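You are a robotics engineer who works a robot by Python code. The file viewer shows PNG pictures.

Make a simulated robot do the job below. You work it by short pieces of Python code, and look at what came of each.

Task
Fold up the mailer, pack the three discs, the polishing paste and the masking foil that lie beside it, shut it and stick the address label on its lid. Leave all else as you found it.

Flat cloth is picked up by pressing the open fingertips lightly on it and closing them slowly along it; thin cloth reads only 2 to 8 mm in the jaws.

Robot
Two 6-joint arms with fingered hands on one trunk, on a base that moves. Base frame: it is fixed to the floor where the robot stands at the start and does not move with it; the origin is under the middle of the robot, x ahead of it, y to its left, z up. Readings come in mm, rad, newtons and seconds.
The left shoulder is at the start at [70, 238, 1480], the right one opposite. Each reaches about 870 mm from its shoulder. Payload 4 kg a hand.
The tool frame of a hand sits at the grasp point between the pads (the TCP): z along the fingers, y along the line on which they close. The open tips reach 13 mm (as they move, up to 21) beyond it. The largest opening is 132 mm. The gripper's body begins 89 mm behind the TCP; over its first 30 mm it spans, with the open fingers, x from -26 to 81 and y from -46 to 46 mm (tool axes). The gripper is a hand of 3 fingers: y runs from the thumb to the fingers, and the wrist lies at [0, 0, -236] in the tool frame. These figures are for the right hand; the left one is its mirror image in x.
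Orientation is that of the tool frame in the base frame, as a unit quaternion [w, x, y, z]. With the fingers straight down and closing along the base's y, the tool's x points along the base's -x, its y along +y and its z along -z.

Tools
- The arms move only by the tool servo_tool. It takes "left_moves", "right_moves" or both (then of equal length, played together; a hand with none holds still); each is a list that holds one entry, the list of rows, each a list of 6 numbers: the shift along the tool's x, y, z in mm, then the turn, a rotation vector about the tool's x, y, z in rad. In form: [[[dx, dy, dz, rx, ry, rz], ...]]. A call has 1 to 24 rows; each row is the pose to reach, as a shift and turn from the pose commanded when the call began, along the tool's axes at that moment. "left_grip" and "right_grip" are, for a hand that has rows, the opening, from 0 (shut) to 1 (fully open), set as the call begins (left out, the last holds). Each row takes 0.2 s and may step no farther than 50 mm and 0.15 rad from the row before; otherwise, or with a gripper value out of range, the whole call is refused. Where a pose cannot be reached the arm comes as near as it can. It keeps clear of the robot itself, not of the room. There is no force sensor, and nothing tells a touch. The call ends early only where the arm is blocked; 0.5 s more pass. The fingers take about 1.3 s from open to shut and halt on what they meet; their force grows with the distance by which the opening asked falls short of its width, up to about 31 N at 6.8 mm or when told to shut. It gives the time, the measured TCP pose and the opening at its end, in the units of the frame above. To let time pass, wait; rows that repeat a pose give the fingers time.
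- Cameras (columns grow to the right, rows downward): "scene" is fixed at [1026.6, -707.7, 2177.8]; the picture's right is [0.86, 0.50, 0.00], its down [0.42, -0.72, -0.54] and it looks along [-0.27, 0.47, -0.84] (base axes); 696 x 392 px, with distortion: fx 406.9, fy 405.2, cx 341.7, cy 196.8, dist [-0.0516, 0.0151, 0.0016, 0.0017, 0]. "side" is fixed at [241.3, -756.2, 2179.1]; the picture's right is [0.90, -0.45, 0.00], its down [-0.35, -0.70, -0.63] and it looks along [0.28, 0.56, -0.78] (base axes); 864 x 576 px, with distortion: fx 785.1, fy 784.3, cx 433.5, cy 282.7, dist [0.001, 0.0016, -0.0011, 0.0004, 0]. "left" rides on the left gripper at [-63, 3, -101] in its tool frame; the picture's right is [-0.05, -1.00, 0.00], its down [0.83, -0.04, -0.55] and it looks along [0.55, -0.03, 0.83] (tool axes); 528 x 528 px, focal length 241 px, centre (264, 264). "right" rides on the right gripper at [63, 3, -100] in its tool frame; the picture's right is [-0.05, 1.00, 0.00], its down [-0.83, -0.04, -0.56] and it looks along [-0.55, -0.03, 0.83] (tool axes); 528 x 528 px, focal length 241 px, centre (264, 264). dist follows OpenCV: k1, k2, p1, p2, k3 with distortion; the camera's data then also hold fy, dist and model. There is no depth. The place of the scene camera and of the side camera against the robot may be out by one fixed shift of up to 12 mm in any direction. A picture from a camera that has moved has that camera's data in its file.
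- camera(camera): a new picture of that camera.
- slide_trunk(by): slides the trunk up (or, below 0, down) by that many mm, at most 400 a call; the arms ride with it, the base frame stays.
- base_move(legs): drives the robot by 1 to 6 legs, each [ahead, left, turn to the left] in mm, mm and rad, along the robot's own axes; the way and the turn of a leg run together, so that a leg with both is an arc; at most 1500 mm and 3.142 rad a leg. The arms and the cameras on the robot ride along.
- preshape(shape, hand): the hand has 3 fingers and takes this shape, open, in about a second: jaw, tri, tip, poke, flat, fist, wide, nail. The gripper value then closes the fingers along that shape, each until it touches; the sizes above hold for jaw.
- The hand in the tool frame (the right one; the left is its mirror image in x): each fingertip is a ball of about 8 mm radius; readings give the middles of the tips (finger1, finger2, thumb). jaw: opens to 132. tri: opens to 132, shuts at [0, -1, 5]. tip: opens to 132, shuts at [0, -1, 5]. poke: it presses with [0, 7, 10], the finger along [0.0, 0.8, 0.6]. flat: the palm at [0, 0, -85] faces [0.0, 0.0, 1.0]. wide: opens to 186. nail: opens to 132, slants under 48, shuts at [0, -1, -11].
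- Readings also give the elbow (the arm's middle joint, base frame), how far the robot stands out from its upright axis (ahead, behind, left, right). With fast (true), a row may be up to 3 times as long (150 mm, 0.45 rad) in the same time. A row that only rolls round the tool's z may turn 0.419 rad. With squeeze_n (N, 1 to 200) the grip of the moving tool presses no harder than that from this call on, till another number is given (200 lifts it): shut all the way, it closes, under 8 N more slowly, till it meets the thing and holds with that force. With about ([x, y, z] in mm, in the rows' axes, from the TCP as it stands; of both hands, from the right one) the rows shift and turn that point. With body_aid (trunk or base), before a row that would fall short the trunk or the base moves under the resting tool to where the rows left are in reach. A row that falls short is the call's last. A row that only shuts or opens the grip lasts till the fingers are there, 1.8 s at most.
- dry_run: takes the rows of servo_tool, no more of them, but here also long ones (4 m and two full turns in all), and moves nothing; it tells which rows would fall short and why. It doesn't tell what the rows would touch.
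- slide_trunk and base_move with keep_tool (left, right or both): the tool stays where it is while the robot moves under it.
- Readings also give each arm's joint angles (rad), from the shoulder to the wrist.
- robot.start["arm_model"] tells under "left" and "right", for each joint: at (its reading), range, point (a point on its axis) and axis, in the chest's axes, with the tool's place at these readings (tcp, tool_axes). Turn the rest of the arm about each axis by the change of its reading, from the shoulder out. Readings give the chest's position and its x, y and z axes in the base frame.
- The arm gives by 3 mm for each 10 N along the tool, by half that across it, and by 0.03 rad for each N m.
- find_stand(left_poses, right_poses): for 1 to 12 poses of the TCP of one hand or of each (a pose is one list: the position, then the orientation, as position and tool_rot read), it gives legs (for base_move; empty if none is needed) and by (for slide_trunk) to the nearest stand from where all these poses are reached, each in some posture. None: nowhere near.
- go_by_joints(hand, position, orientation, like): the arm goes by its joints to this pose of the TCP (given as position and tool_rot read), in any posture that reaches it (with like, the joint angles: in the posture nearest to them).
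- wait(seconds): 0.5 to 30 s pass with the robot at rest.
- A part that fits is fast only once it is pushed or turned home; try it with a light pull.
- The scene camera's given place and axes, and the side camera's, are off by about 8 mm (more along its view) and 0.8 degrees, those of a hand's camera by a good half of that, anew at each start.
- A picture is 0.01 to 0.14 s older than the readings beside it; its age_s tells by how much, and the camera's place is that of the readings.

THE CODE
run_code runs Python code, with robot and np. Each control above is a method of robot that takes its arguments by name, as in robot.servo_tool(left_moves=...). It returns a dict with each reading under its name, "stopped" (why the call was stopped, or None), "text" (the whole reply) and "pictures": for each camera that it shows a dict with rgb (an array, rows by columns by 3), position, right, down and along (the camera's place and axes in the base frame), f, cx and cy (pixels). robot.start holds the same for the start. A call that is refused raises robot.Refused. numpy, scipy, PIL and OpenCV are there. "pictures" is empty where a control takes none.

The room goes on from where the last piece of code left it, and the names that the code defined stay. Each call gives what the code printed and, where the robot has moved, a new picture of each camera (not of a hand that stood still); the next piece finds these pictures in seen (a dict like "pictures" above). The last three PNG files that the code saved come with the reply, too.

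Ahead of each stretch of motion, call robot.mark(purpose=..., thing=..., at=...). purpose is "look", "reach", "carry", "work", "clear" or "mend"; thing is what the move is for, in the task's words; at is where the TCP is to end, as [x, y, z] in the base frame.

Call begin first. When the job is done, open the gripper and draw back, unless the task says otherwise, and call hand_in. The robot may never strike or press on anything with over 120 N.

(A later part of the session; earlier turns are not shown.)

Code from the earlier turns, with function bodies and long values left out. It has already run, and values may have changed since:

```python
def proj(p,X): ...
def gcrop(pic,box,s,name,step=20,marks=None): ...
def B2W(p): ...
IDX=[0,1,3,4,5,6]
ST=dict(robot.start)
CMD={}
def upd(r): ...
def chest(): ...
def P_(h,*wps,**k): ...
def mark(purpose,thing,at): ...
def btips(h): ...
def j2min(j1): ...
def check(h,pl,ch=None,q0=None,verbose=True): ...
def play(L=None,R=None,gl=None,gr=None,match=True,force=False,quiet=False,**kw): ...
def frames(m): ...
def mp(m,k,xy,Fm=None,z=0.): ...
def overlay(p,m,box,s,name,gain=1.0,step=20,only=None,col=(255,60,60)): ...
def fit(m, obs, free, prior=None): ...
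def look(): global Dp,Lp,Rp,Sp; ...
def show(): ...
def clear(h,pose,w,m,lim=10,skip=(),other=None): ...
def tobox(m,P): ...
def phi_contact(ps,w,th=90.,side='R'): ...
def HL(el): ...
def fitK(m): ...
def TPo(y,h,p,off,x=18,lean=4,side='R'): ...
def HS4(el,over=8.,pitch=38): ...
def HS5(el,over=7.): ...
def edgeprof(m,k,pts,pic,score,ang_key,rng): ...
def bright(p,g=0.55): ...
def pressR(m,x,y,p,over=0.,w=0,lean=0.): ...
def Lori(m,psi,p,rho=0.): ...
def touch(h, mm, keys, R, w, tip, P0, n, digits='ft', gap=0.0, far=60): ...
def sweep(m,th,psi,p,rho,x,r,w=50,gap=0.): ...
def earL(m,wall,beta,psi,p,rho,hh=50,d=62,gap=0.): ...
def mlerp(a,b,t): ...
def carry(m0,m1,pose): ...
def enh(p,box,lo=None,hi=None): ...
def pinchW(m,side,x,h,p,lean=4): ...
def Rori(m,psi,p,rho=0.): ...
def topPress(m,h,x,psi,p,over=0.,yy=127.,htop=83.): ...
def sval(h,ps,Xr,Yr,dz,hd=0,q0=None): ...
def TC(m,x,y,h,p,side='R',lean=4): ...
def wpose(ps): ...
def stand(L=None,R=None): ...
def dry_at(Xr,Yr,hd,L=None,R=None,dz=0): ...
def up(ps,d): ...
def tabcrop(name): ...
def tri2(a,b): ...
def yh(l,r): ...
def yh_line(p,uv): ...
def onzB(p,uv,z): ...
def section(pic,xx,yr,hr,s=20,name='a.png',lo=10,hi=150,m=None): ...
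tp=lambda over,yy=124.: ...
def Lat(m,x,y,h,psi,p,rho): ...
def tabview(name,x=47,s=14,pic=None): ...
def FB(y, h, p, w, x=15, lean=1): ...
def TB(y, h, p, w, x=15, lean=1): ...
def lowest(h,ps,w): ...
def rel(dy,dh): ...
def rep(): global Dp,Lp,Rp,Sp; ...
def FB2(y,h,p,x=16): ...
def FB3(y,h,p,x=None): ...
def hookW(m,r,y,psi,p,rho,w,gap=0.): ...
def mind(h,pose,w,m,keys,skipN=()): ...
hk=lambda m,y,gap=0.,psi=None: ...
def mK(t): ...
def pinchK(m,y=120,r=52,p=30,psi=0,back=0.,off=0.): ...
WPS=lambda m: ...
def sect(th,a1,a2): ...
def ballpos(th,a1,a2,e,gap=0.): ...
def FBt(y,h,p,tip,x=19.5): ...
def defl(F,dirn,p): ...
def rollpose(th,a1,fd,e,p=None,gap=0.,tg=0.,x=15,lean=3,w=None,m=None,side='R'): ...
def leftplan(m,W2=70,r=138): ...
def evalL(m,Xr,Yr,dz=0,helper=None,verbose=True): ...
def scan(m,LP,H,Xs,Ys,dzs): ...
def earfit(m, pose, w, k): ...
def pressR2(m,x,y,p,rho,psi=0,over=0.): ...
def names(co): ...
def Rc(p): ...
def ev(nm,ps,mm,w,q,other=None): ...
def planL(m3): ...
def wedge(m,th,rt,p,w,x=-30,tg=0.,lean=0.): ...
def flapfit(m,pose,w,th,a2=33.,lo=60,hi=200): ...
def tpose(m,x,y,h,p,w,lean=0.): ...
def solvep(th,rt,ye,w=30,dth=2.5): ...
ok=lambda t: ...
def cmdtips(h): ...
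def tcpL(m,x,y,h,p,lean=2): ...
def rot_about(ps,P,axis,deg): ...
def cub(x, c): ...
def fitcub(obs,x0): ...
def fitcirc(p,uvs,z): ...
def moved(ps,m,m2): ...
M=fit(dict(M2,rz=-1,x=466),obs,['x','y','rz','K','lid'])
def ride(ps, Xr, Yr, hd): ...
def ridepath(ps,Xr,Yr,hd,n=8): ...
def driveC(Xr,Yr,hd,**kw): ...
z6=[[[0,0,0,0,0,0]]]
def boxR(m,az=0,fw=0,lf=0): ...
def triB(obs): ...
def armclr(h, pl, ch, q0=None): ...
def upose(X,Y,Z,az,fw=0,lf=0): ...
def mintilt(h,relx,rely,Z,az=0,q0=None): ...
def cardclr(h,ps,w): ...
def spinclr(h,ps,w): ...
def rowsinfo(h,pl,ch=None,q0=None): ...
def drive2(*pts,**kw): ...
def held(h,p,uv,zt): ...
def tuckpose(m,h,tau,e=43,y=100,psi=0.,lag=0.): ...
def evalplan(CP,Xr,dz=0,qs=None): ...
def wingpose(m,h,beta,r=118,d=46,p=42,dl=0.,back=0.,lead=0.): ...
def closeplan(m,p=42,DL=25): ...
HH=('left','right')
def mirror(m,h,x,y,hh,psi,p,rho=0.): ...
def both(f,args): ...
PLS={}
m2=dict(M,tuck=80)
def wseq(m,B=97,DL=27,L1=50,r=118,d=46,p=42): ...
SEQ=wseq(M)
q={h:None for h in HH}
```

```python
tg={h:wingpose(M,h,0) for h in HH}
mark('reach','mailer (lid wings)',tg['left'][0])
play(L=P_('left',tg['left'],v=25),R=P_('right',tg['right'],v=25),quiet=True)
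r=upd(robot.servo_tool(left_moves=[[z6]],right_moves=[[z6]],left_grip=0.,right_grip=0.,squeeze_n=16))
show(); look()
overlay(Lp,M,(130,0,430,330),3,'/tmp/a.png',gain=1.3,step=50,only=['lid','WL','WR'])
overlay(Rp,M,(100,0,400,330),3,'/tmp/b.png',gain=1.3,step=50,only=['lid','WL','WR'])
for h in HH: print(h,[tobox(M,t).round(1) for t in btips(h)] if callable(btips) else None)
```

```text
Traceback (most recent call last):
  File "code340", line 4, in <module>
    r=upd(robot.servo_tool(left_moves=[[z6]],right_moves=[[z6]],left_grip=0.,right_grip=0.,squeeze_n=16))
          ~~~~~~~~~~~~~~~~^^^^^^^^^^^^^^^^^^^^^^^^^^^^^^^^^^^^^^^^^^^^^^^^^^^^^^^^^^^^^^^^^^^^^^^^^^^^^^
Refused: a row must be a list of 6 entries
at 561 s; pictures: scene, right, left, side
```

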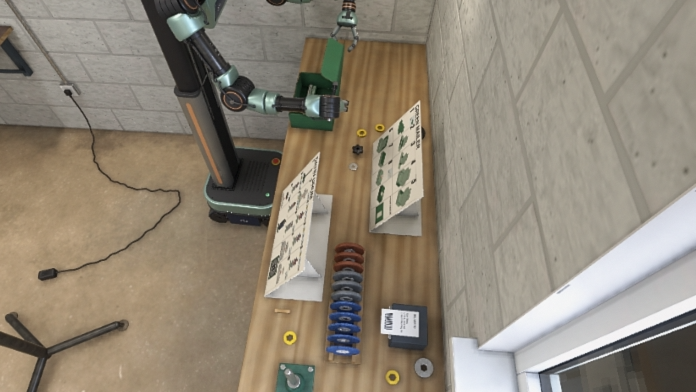

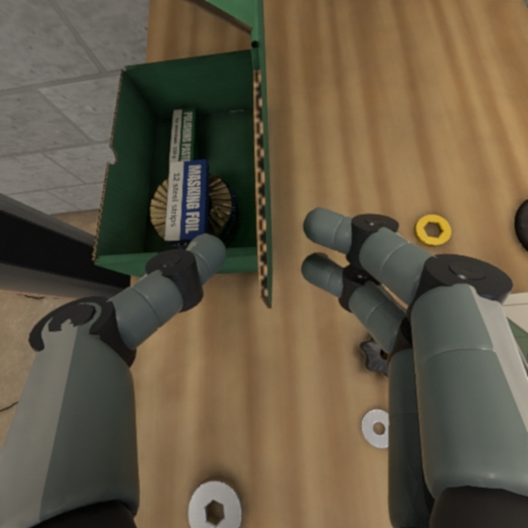

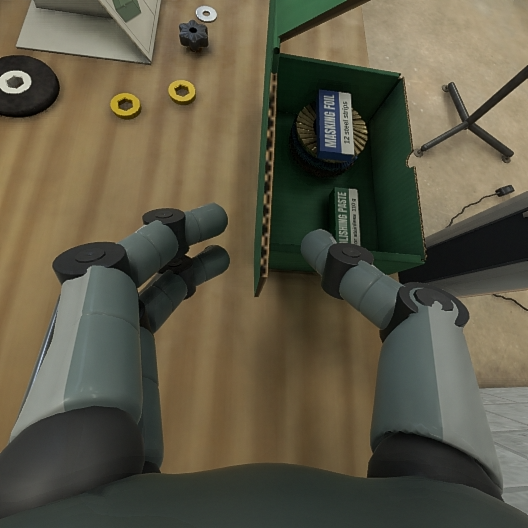

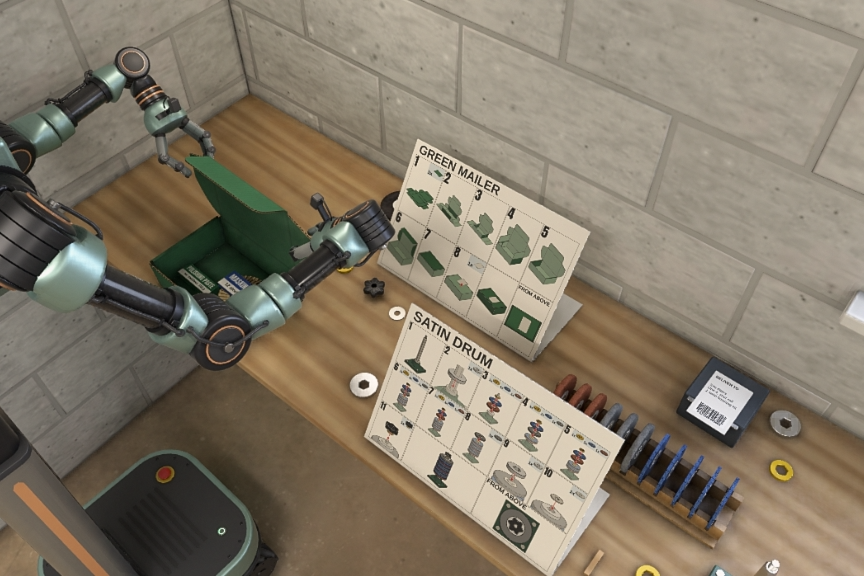

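```python
print(z6)
Z0=[[[0,0,0,0,0,0]]]
r=upd(robot.servo_tool(left_moves=Z0,right_moves=Z0,left_grip=0.,right_grip=0.,squeeze_n=16))
show(); look()
overlay(Lp,M,(130,0,430,330),3,'/tmp/a.png',gain=1.3,step=50,only=['lid','WL','WR'])
overlay(Rp,M,(100,0,400,330),3,'/tmp/b.png',gain=1.3,step=50,only=['lid','WL','WR'])
for h in HH: print(h,btips(h))
```

```text
[[[0, 0, 0, 0, 0, 0]]]
left p [ 570.9  406.1 1050.8] cmd-meas [ 0.  -1.4  0.7] dang 0.2 w 0.0 q [0.422, 0.248, 0.0, 1.237, 1.073, -1.745, 0.072]
right p [ 556.2   63.  1052.7] cmd-meas [ 2.7 -0.1 -1.2] dang 0.5 w 0.7 q [0.414, 0.244, 0.0, 1.26, 1.066, -1.747, 0.082]
chest [  38.2  249.2 1479.3] [0.0, 0.17, -1.83]
left [[ 578.1  394.  1055.9]
 [ 576.9  410.  1037.9]
 [ 563.4  403.4 1048.7]]
right [[ 564.2   75.3 1057.6]
 [ 562.8   58.1 1040.2]
 [ 545.4   65.2 1050.6]]
at 563 s; pictures: scene, right, left, side, a.png, b.png
```

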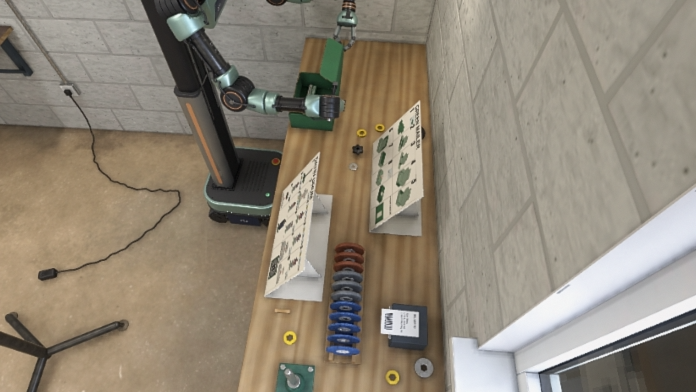

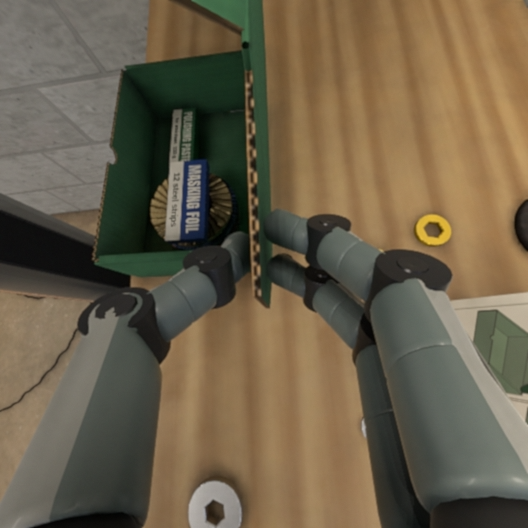

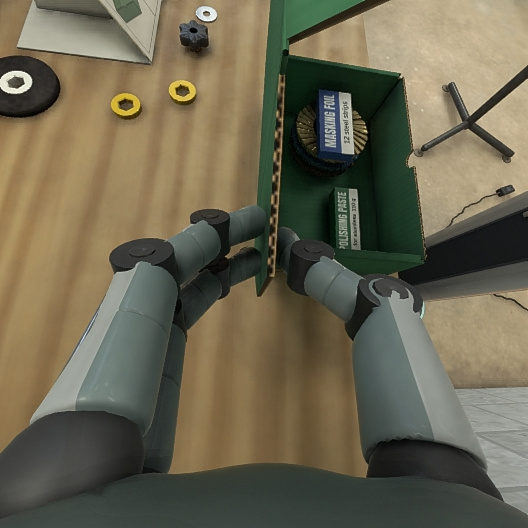

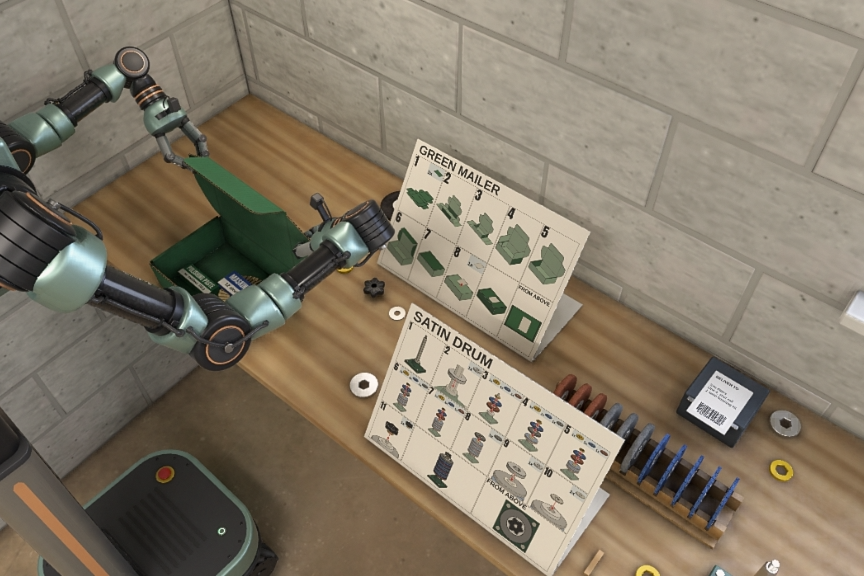

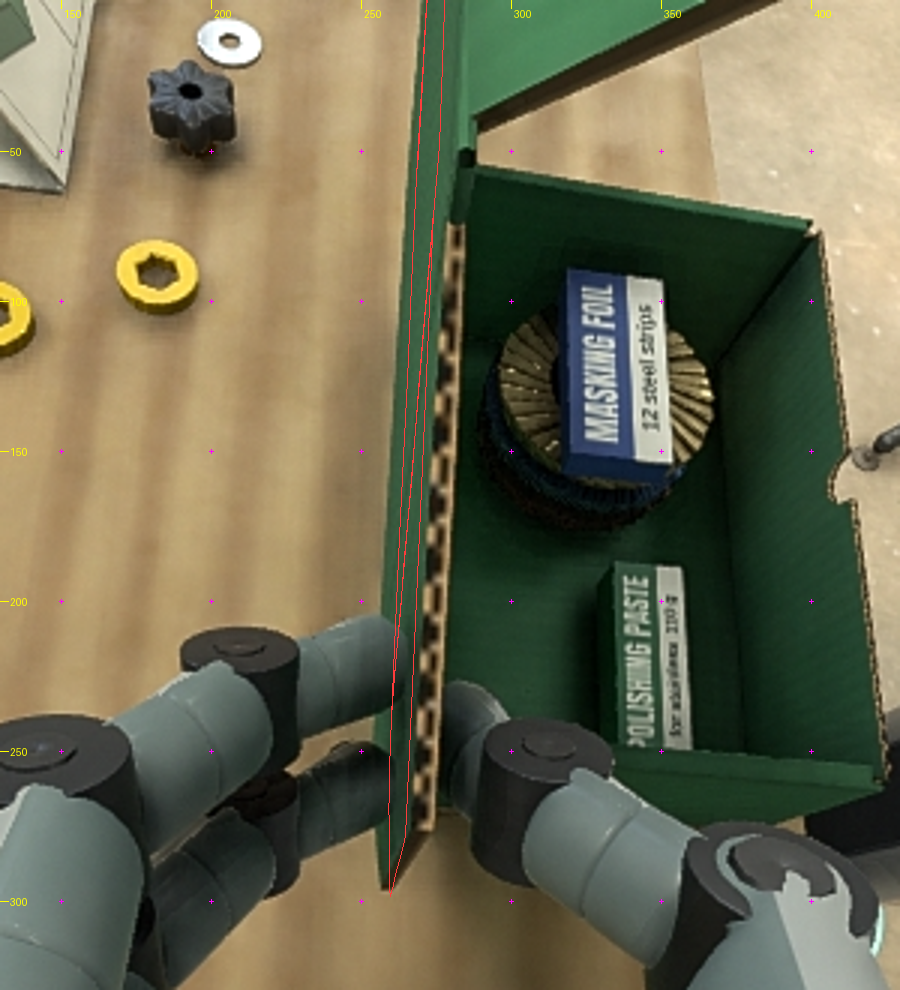

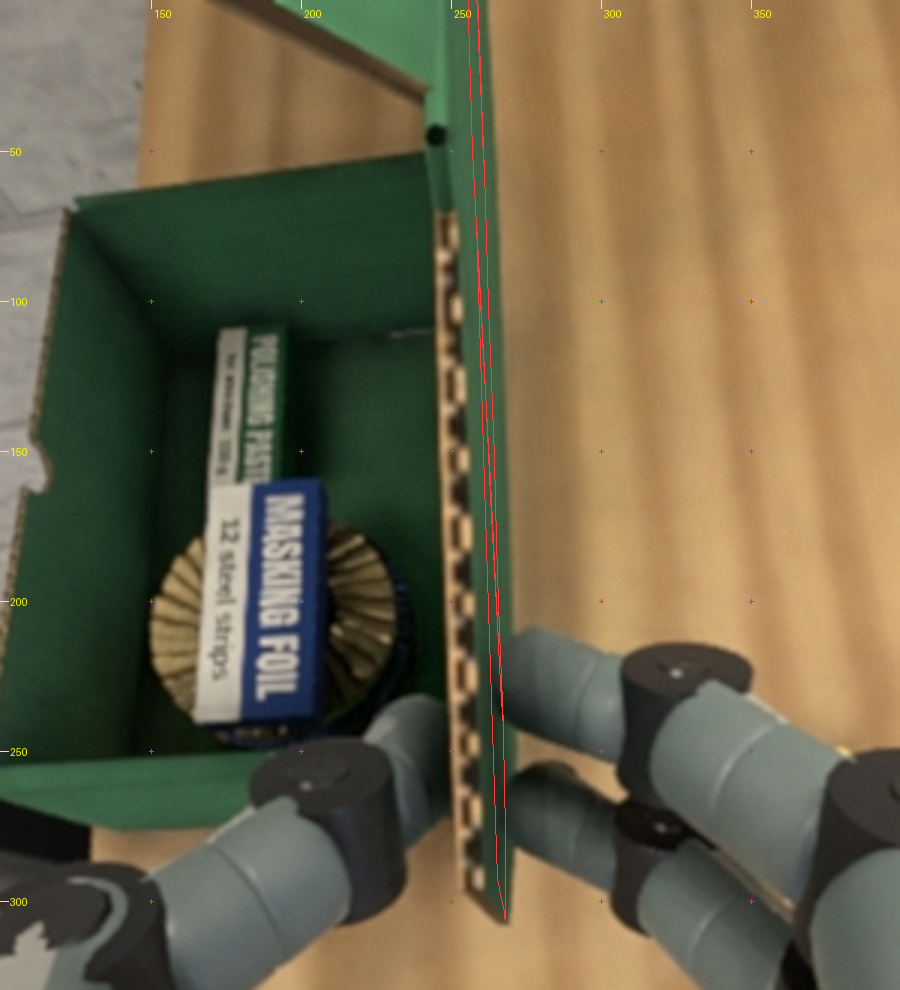

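```python
def dlf(b): return np.interp(b,[0,30,50,70,95,110],[0,0,3,13,28,36])
bs=np.r_[np.arange(6,97,6),97]
PL={h:[wingpose(M,h,b,dl=dlf(b)) for b in bs] for h in HH}
mark('work','mailer (fold lid wings)',PL['left'][-1][0])
play(L=PL['left'],R=PL['right'])
M['WL']=M['WR']=97.
look()
overlay(Lp,M,(0,0,528,528),2,'/tmp/a.png',gain=1.5,step=50,only=['lid','WL','WR','tuck','spL','spR','F'])
overlay(Rp,M,(0,0,528,528),2,'/tmp/b.png',gain=1.5,step=50,only=['lid','WL','WR','tuck','spL','spR','F'])
overlay(Dp,M,(120,110,360,340),4,'/tmp/c.png',gain=1.3,only=['lid','tuck','WL','WR','K','F'])
for h in HH: print(h,[tobox(M,t).round(1) for t in btips(h)])
```

```text
left p [ 517.6  357.9 1056.1] cmd-meas [ 3.1 -4.5 -1.3] dang 0.8 w 0.0 q [-0.278, -0.108, 0.0, 2.08, 0.405, -1.075, 1.347]
right p [ 509.6  114.9 1056.9] cmd-meas [ 2.9  2.7 -2.1] dang 0.9 w 0.7 q [-0.284, -0.136, 0.0, 2.087, 0.377, -1.079, 1.344]
chest [  33.8  249.4 1479.7] [0.01, 0.06, -1.83]
left [array([ 64.8, 127.6, 207. ]), array([ 48.9, 127.5, 189.1]), array([ 52.2, 112.7, 202.7])]
right [array([  66.2, -126.2,  206.7]), array([  48.1, -125.2,  190. ]), array([  52.7, -110.7,  203.7])]
at 566 s; pictures: scene, right, left, side, a.png, b.png, c.png
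```

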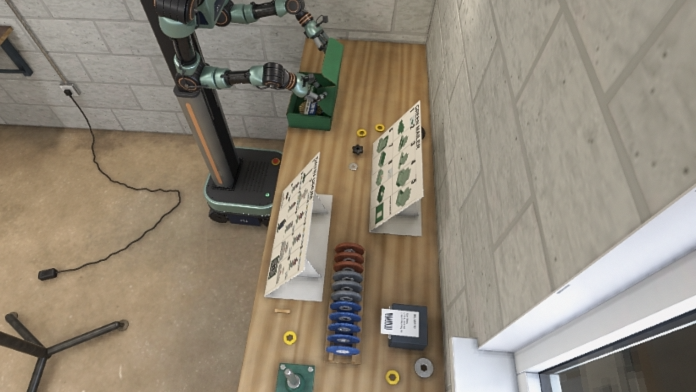

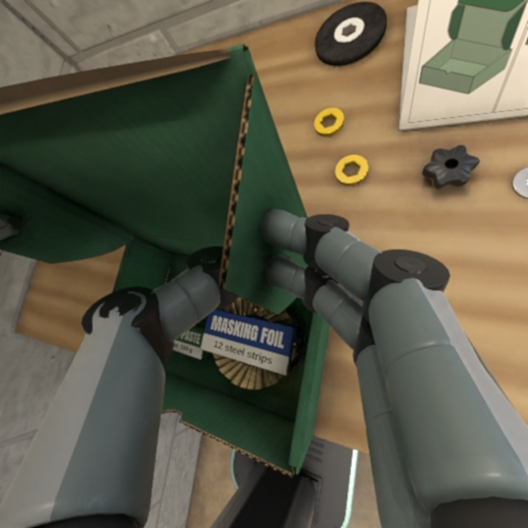

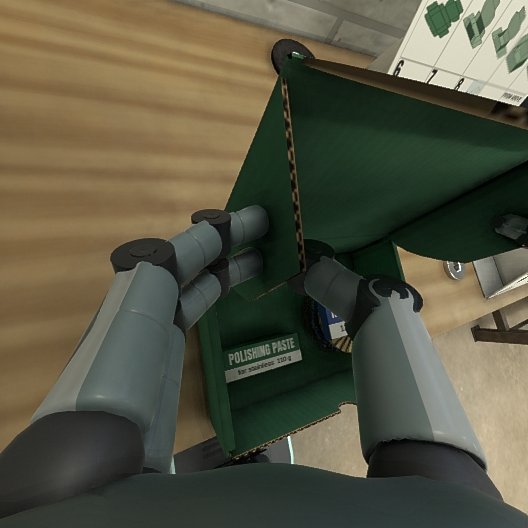

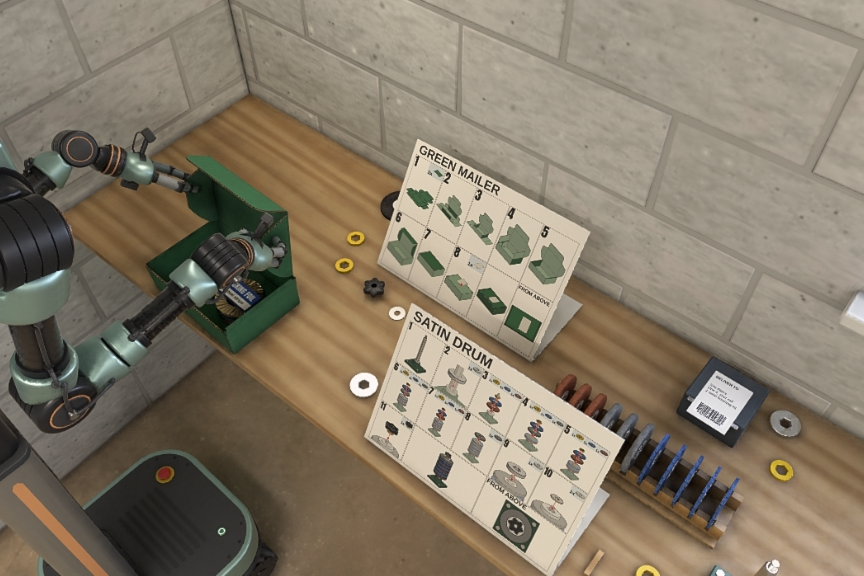

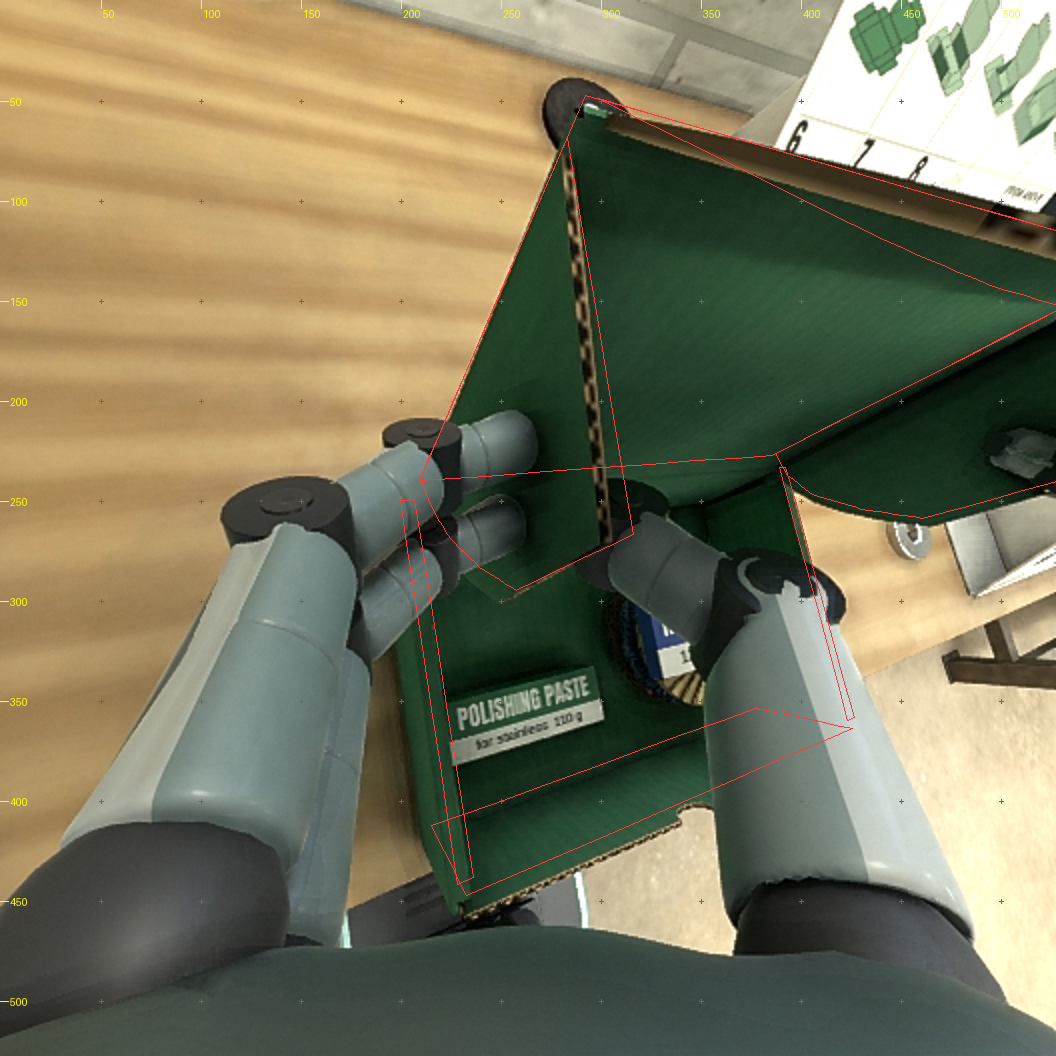

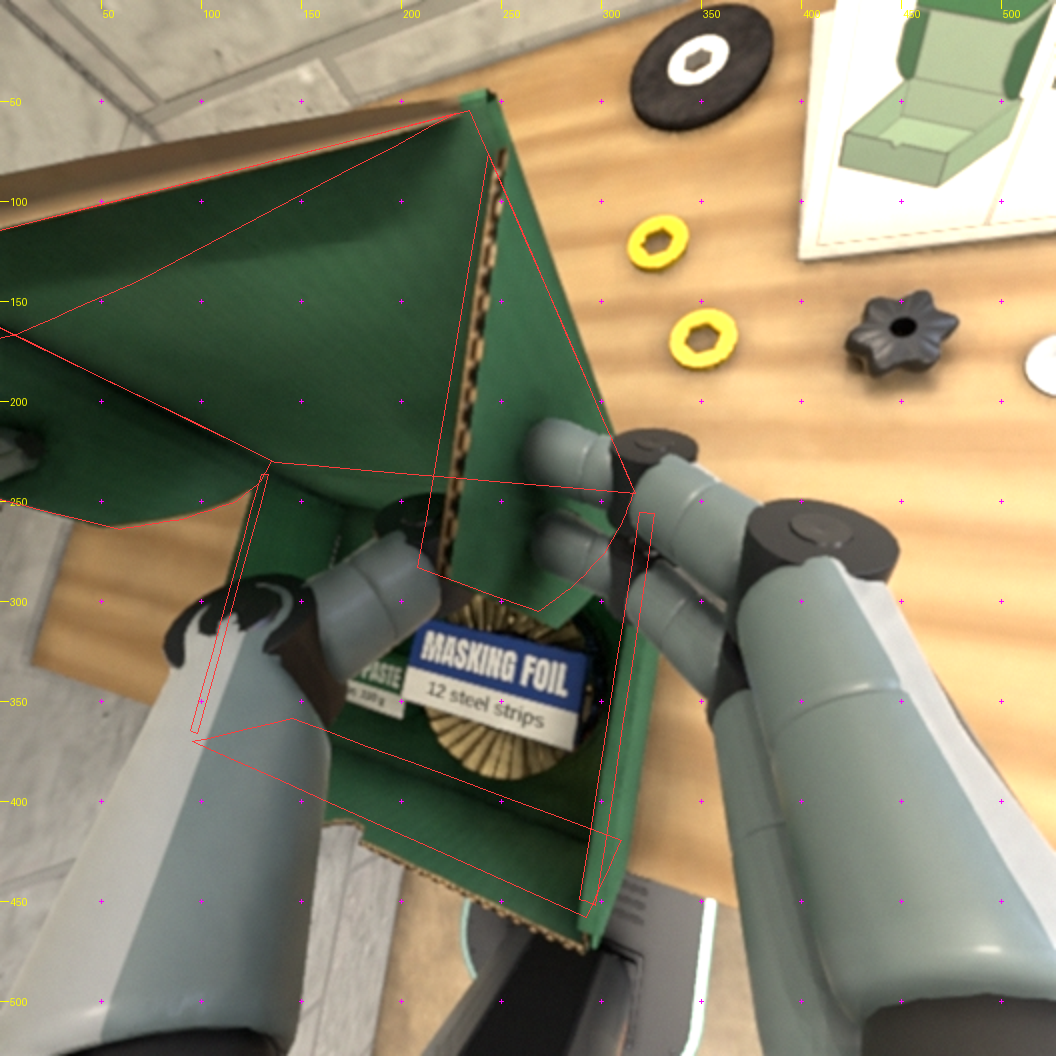

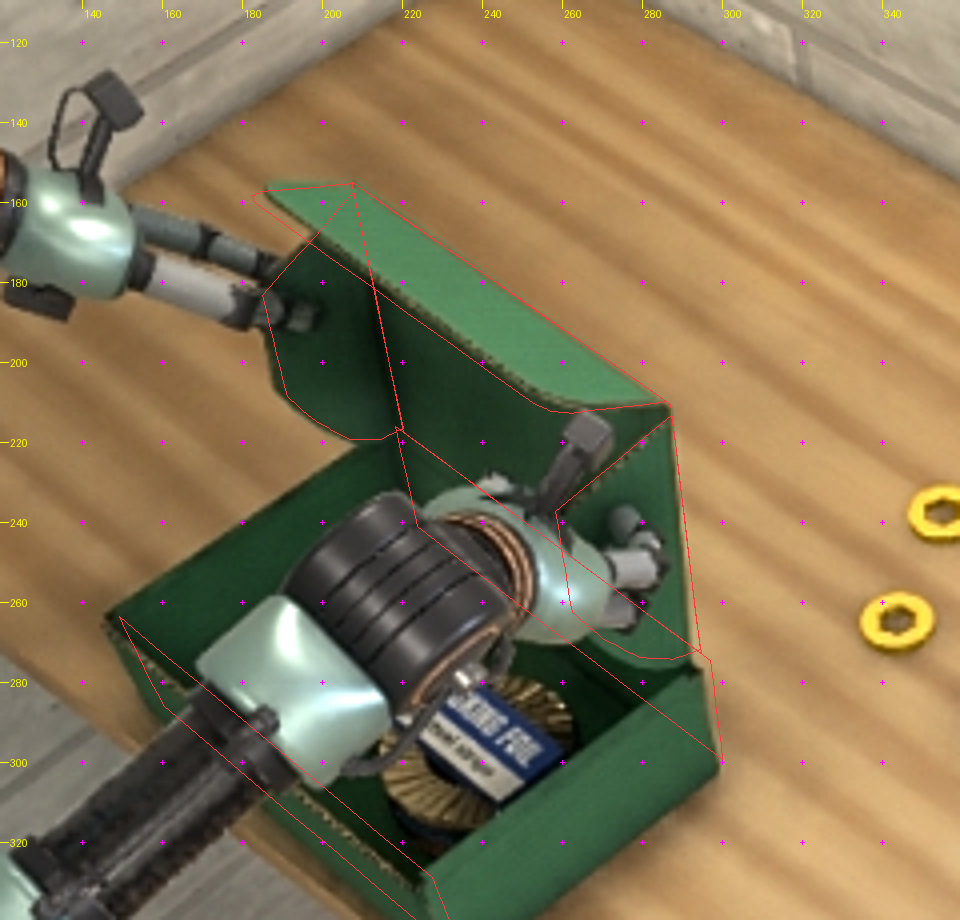

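```python
gcrop(np.clip(Dp['rgb']*1.5,0,255).astype(np.uint8),(130,140,320,360),5,'/tmp/a.png',step=10)
gcrop(np.clip(Lp['rgb']*1.9,0,255).astype(np.uint8),(180,190,440,480),4,'/tmp/b.png',step=20)
gcrop(np.clip(Rp['rgb']*1.6,0,255).astype(np.uint8),(80,190,360,490),4,'/tmp/c.png',step=20)
```

```text
at 566 s; pictures: a.png, b.png, c.png
```

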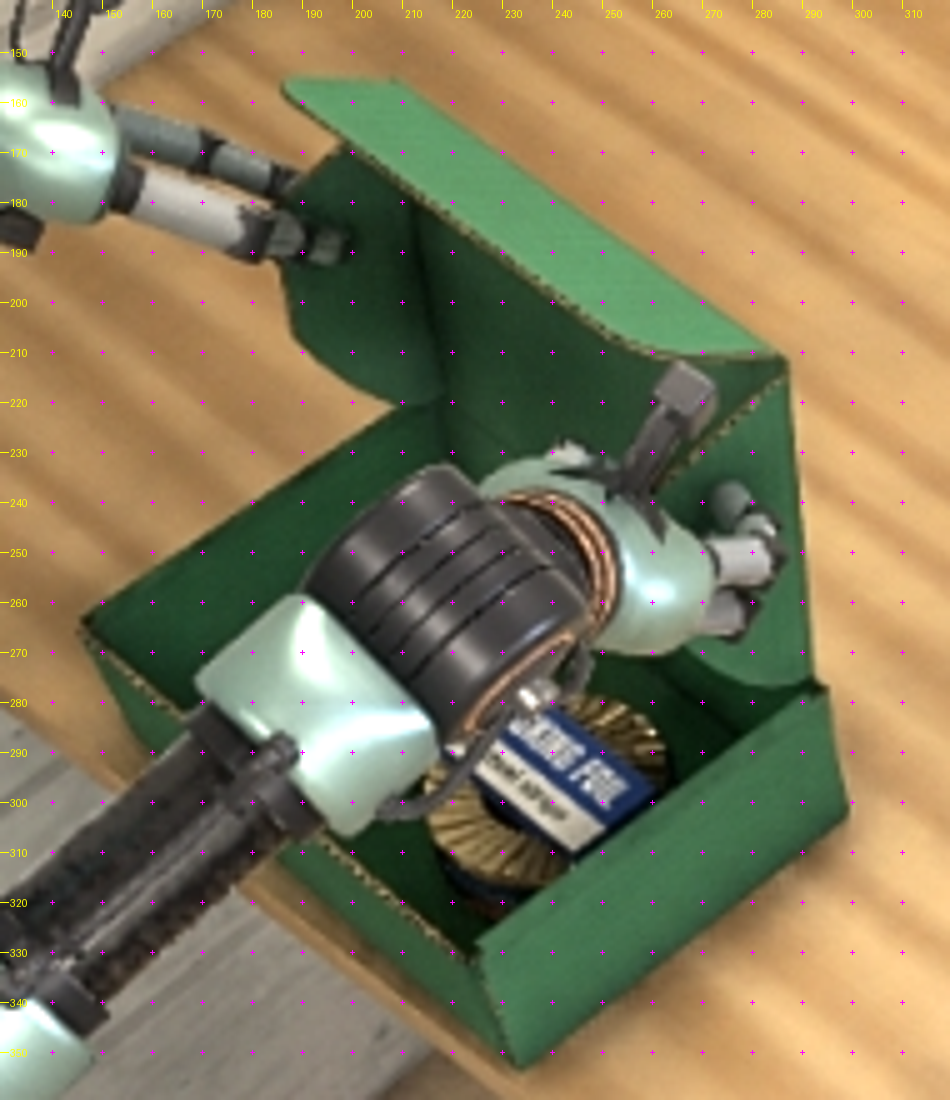

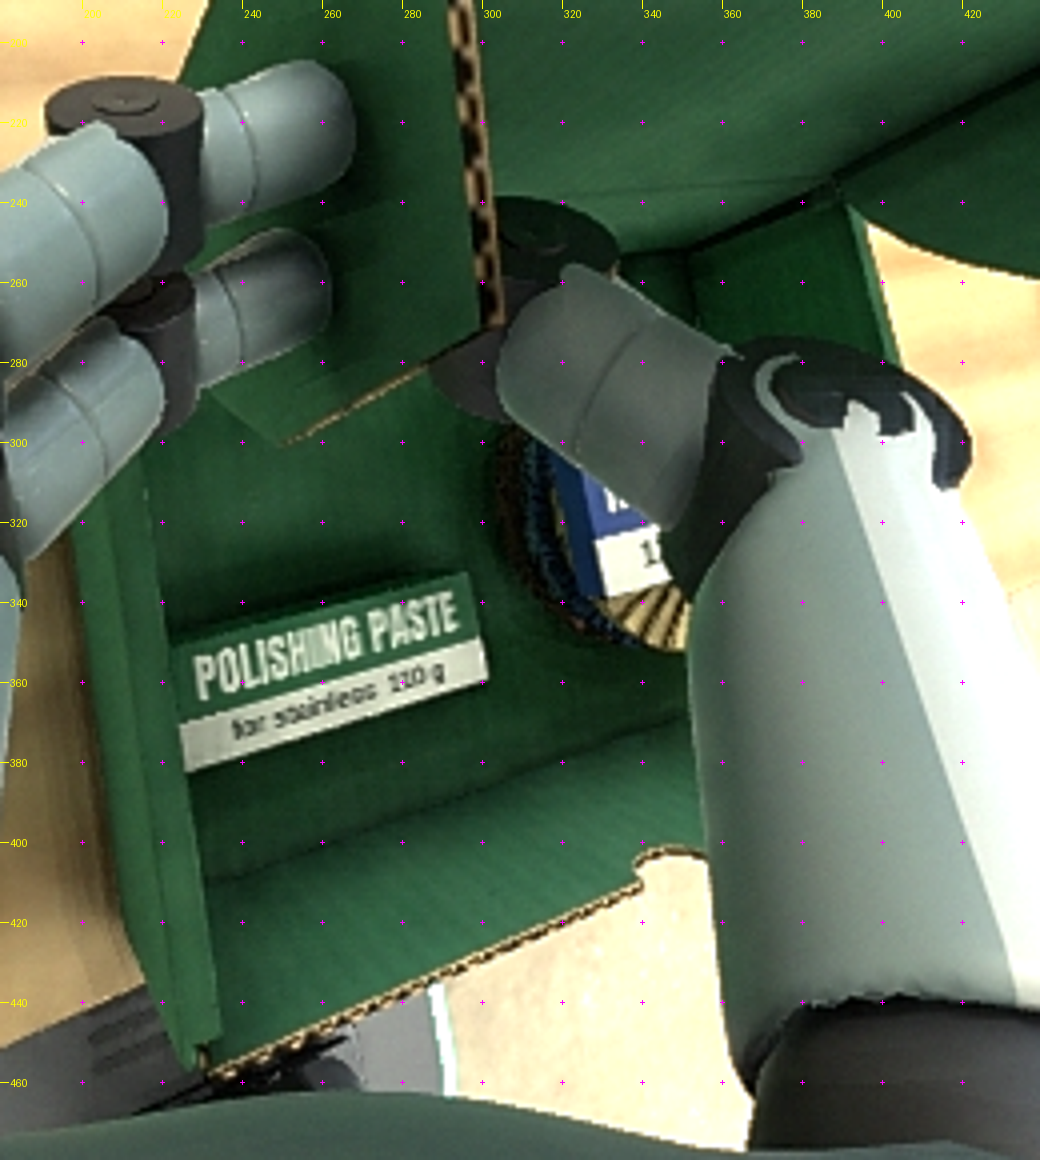

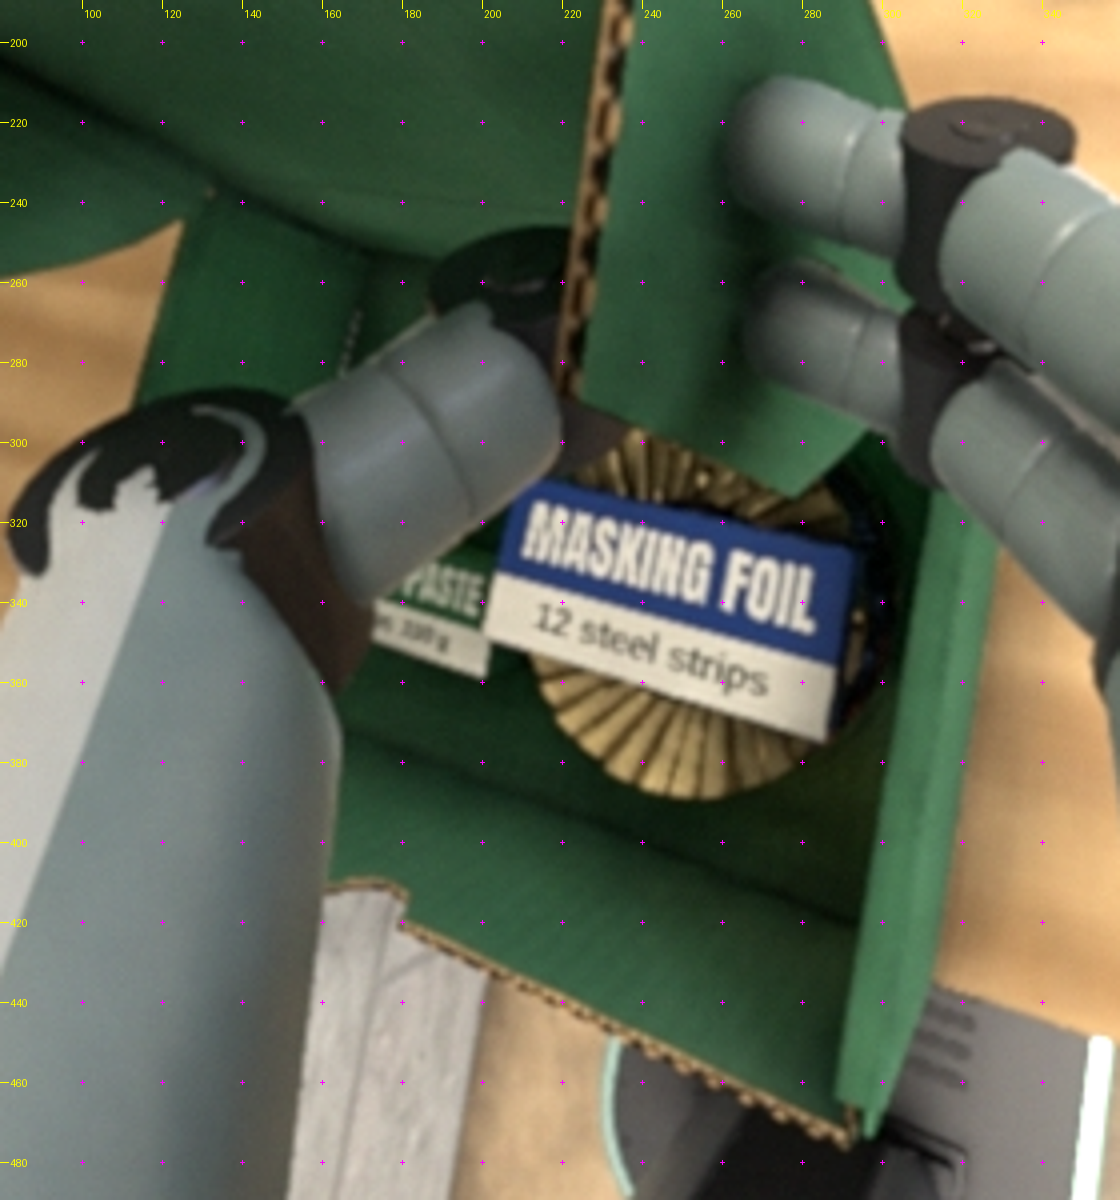

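```python
obs=[(Dp,'F',(-165.5,129.3),(146,266)),(Dp,'F',(-165.5,-129.3),(224.5,332.5)),(Dp,'base',(-88.5,-132.5),(233.5,353)),(Dp,'base',(88.5,-132.5),(299,302)),
(Dp,'lid',(342,-122),(286.5,211)),(Dp,'lid',(342,122),(209,155.5)),(Dp,'WL',(243,191),(188,207)),(Dp,'lid',(167,-122),(292,276)),
(Lp,'F',(-165.5,129.3),(231,458.5)),(Lp,'lid',(167,-122),(388,234)),(Lp,'WL',(312,191),(302,271)),(Lp,'WL',(243,191),(251,301)),(Lp,'lid',(342,122),(291,54)),
(Rp,'F',(-165.5,-129.3),(291,475)),(Rp,'lid',(167,122),(133,234)),(Rp,'WR',(312,-191),(222,288.5)),(Rp,'WR',(243,-191),(276,313)),(Rp,'lid',(342,-122),(243,46))]
m3=fit(M,obs,['x','y','rz','K','lid','WL','WR'])
m4=fit(M,obs,['x','y','z','ry','rz','K','lid','WL','WR'])
for h in HH:
    k='WL' if h=='left' else 'WR'
    print(h,[(np.linalg.inv(frames(m3)[k])@np.r_[t,1])[:3].round(1) for t in btips(h)])
overlay(Lp,m3,(0,0,528,528),2,'/tmp/a.png',gain=1.5,step=50,only=['lid','WL','WR','tuck','spL','spR','F'])
overlay(Rp,m3,(0,0,528,528),2,'/tmp/b.png',gain=1.5,step=50,only=['lid','WL','WR','tuck','spL','spR','F'])
```

```text
{'x': 452.1, 'y': 236.7, 'rz': -2.1, 'K': 83.4, 'lid': 0.0, 'WL': 89.7, 'WR': 92.0} res [-0.2  0.6 -0.6 -0.2  0.3  1.4 -0.9  1.2  1.3  0.1 -0.8 -0.2 -0.5  0.1  0.8 -1.   4.9  0.6 -0.7 -2.3  0.8 -1.4 -2.3  0.8  2.6 -5.1  1.  -3.5  3.9  1.1 -0.6
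 -0.3  1.1  0.5 -3.5  9.7]
{'x': 451.6, 'y': 236.6, 'z': 852.8, 'ry': 0.8, 'rz': -2.1, 'K': 84.2, 'lid': -0.1, 'WL': 90.2, 'WR': 92.6} res [-0.1  0.  -0.5 -0.7  0.   1.2 -0.9  1.8  1.5  0.6 -0.5  0.3 -0.2  0.7  0.8 -0.4  5.2  0.5 -1.4 -1.7  0.6 -1.3 -1.9  0.9  0.8 -1.2  0.8 -3.4  4.7  1.7 -0.4
 -0.4  0.7  0.5 -1.  13.7]
left [array([292.5, 159.7,  -6.6]), array([273. , 173.5,  -6.4]), array([286.8, 171.6,   8.4])]
right [array([ 292.4, -157.8,   -4.2]), array([ 273.8, -173.8,   -3.8]), array([ 287.9, -171.4,   10.8])]
at 566 s; pictures: a.png, b.png
```

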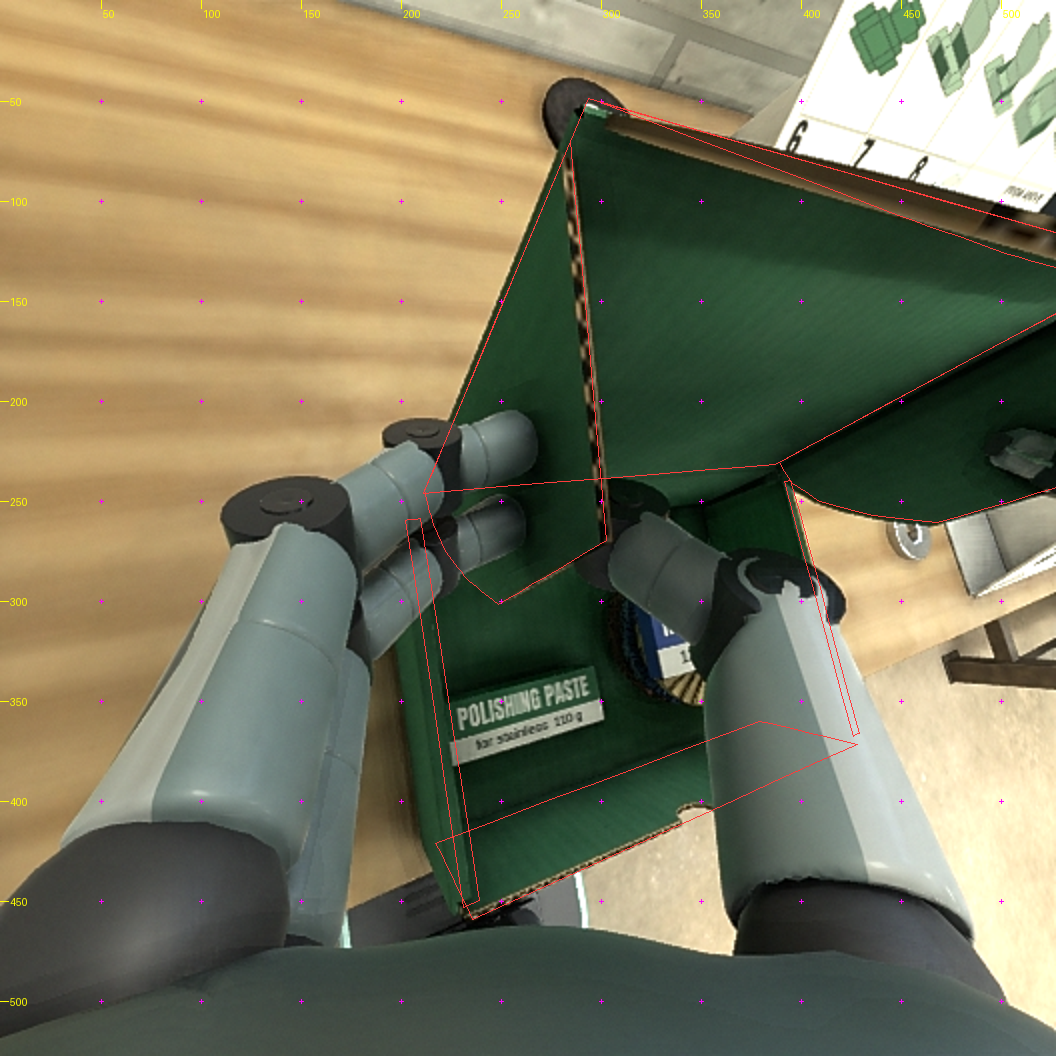

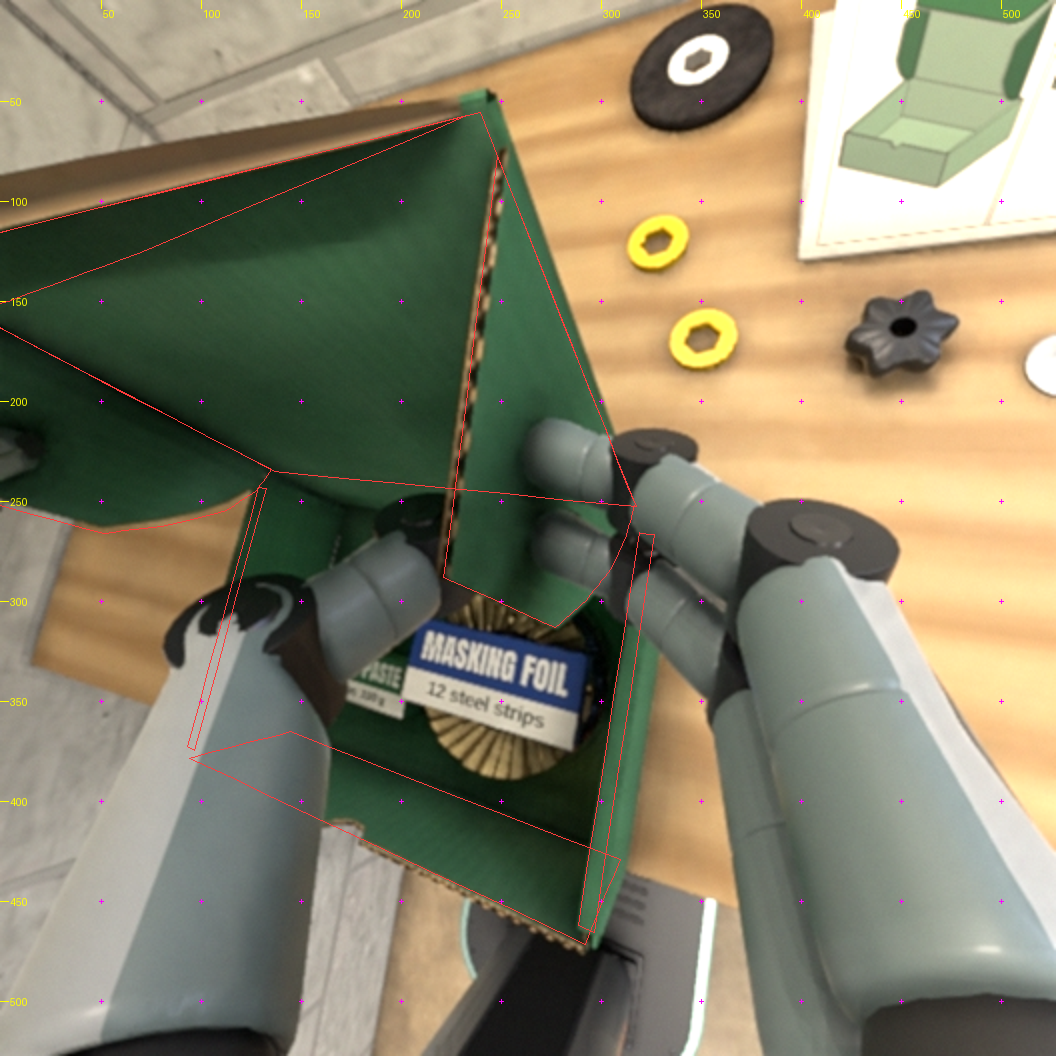

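```python
M.update({k:m3[k] for k in ('x','y','rz','K','lid','WL','WR')})
HP=mp(M,'lid',(167,0)); AY=frames(M)['base'][:3,1]
C0={h:CMD[h] for h in HH}
def lowpose(h,a,inw=5.,out=3.):
    sg=1 if h=='left' else -1
    p,R=C0[h]; u=frames(M)['lid'][:3,0]
    ps=rot_about((p,R),p+R[:,2]*4,u,-sg*out)
    ps=(ps[0]-sg*AY*inw,ps[1])
    return rot_about(ps,HP,AY,-a)
for out in (0,3,-3):
    ps=lowpose('left',0,out=out); e,ym,q=check('left',[ps],verbose=False); print(out,ps[1][:,2].round(2),q[1]-j2min(q[0]))
q={h:None for h in HH}
for a in np.r_[0:57:3.5]:
    mm=dict(M,lid=a,WL=96,WR=96); t='a%3.0f '%a
    for h in HH:
        ps=lowpose(h,a); q0=q[h] if q[h] is not None else np.array(ST[h+'_joint angles']); e,ym,q[h]=check(h,[ps],q0=q0,verbose=False)
        t+='| e%.0f s%.2f dq%.2f q%s %s'%(e,q[h][1]-j2min(q[h][0]),np.abs(q[h]-q0).max(),np.round(q[h][IDX],2).tolist(),tobox(M,ps[0]).round(0))
    print(t,[c for c in clear('left',lowpose('left',a),2,mm,lim=6) if 'tip' not in c and 'dist' not in c])
```

```text
0 [ 0.6 -0.4 -0.6] 0.008611015445620485
3 [ 0.6 -0.5 -0.6] 0.05547190849348223
-3 [ 0.7 -0.4 -0.6] -0.04114042193528006
a  0 | e0 s0.06 dq0.06 q[-0.24, -0.09, 2.04, 0.46, -1.1, 1.31] [ 64. 114. 202.]| e0 s0.05 dq0.08 q[-0.25, -0.1, 2.04, 0.45, -1.09, 1.31] [  65. -112.  202.] []
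a  4 | e0 s0.05 dq0.09 q[-0.3, -0.1, 2.05, 0.5, -1.0, 1.24] [ 57. 114. 200.]| e0 s0.04 dq0.09 q[-0.3, -0.11, 2.05, 0.49, -1.0, 1.24] [  57. -112.  200.] []
a  7 | e0 s0.05 dq0.09 q[-0.35, -0.1, 2.05, 0.55, -0.91, 1.16] [ 50. 114. 197.]| e0 s0.04 dq0.09 q[-0.36, -0.11, 2.05, 0.54, -0.91, 1.16] [  50. -112.  197.] []
a 10 | e0 s0.06 dq0.09 q[-0.4, -0.09, 2.04, 0.62, -0.82, 1.07] [ 42. 114. 194.]| e0 s0.04 dq0.10 q[-0.4, -0.11, 2.04, 0.61, -0.81, 1.07] [  43. -112.  194.] []
a 14 | e0 s0.06 dq0.11 q[-0.44, -0.09, 2.02, 0.71, -0.73, 0.95] [ 35. 114. 190.]| e0 s0.05 dq0.12 q[-0.45, -0.1, 2.02, 0.7, -0.72, 0.95] [  36. -112.  190.] []
a 18 | e0 s0.06 dq0.14 q[-0.48, -0.09, 2.0, 0.83, -0.64, 0.81] [ 29. 114. 186.]| e0 s0.05 dq0.14 q[-0.48, -0.1, 2.0, 0.82, -0.64, 0.81] [  29. -112.  186.] []
a 21 | e0 s0.07 dq0.18 q[-0.51, -0.08, 1.96, 0.98, -0.57, 0.64] [ 22. 114. 182.]| e0 s0.05 dq0.18 q[-0.51, -0.1, 1.96, 0.97, -0.57, 0.63] [  23. -112.  182.] []
a 24 | e0 s0.07 dq0.22 q[-0.53, -0.08, 1.92, 1.17, -0.52, 0.42] [ 16. 114. 177.]| e0 s0.06 dq0.22 q[-0.53, -0.09, 1.92, 1.16, -0.51, 0.41] [  16. -112.  177.] []
a 28 | e0 s0.08 dq0.25 q[-0.54, -0.07, 1.87, 1.4, -0.48, 0.17] [ 10. 114. 172.]| e0 s0.06 dq0.25 q[-0.55, -0.09, 1.87, 1.39, -0.48, 0.16] [  10. -112.  172.] []
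a 32 | e0 s0.08 dq0.27 q[-0.55, -0.07, 1.81, 1.64, -0.48, -0.1] [  5. 114. 166.]| e0 s0.07 dq0.27 q[-0.55, -0.08, 1.81, 1.64, -0.48, -0.11] [   5. -112.  167.] []
a 35 | e0 s0.09 dq0.26 q[-0.54, -0.06, 1.75, 1.87, -0.51, -0.36] [ -1. 114. 161.]| e0 s0.07 dq0.26 q[-0.55, -0.08, 1.75, 1.87, -0.5, -0.37] [  -0. -112.  161.] []
a 38 | e0 s0.09 dq0.22 q[-0.54, -0.06, 1.67, 2.07, -0.56, -0.58] [ -6. 114. 154.]| e0 s0.08 dq0.22 q[-0.54, -0.07, 1.68, 2.07, -0.56, -0.59] [  -5. -112.  155.] []
a 42 | e0 s0.10 dq0.18 q[-0.52, -0.05, 1.59, 2.23, -0.63, -0.76] [-10. 114. 148.]| e0 s0.09 dq0.18 q[-0.52, -0.06, 1.6, 2.23, -0.63, -0.77] [ -10. -112.  148.] []
a 46 | e0 s0.10 dq0.15 q[-0.49, -0.05, 1.5, 2.35, -0.71, -0.91] [-14. 114. 141.]| e0 s0.09 dq0.15 q[-0.5, -0.06, 1.51, 2.35, -0.71, -0.92] [ -14. -112.  141.] []
a 49 | e0 s0.10 dq0.12 q[-0.46, -0.05, 1.41, 2.44, -0.81, -1.03] [-18. 114. 134.]| e0 s0.09 dq0.12 q[-0.46, -0.06, 1.41, 2.44, -0.8, -1.05] [ -18. -112.  135.] []
a 52 | e0 s0.11 dq0.11 q[-0.42, -0.04, 1.3, 2.51, -0.91, -1.14] [-21. 114. 127.]| e0 s0.10 dq0.11 q[-0.42, -0.05, 1.3, 2.52, -0.91, -1.15] [ -21. -112.  127.] []
a 56 | e0 s0.11 dq0.12 q[-0.37, -0.04, 1.18, 2.57, -1.02, -1.23] [-24. 114. 120.]| e0 s0.10 dq0.12 q[-0.37, -0.05, 1.18, 2.57, -1.01, -1.24] [ -24. -112.  120.] []
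at 566 s; pictures: none, as the robot has not moved
```

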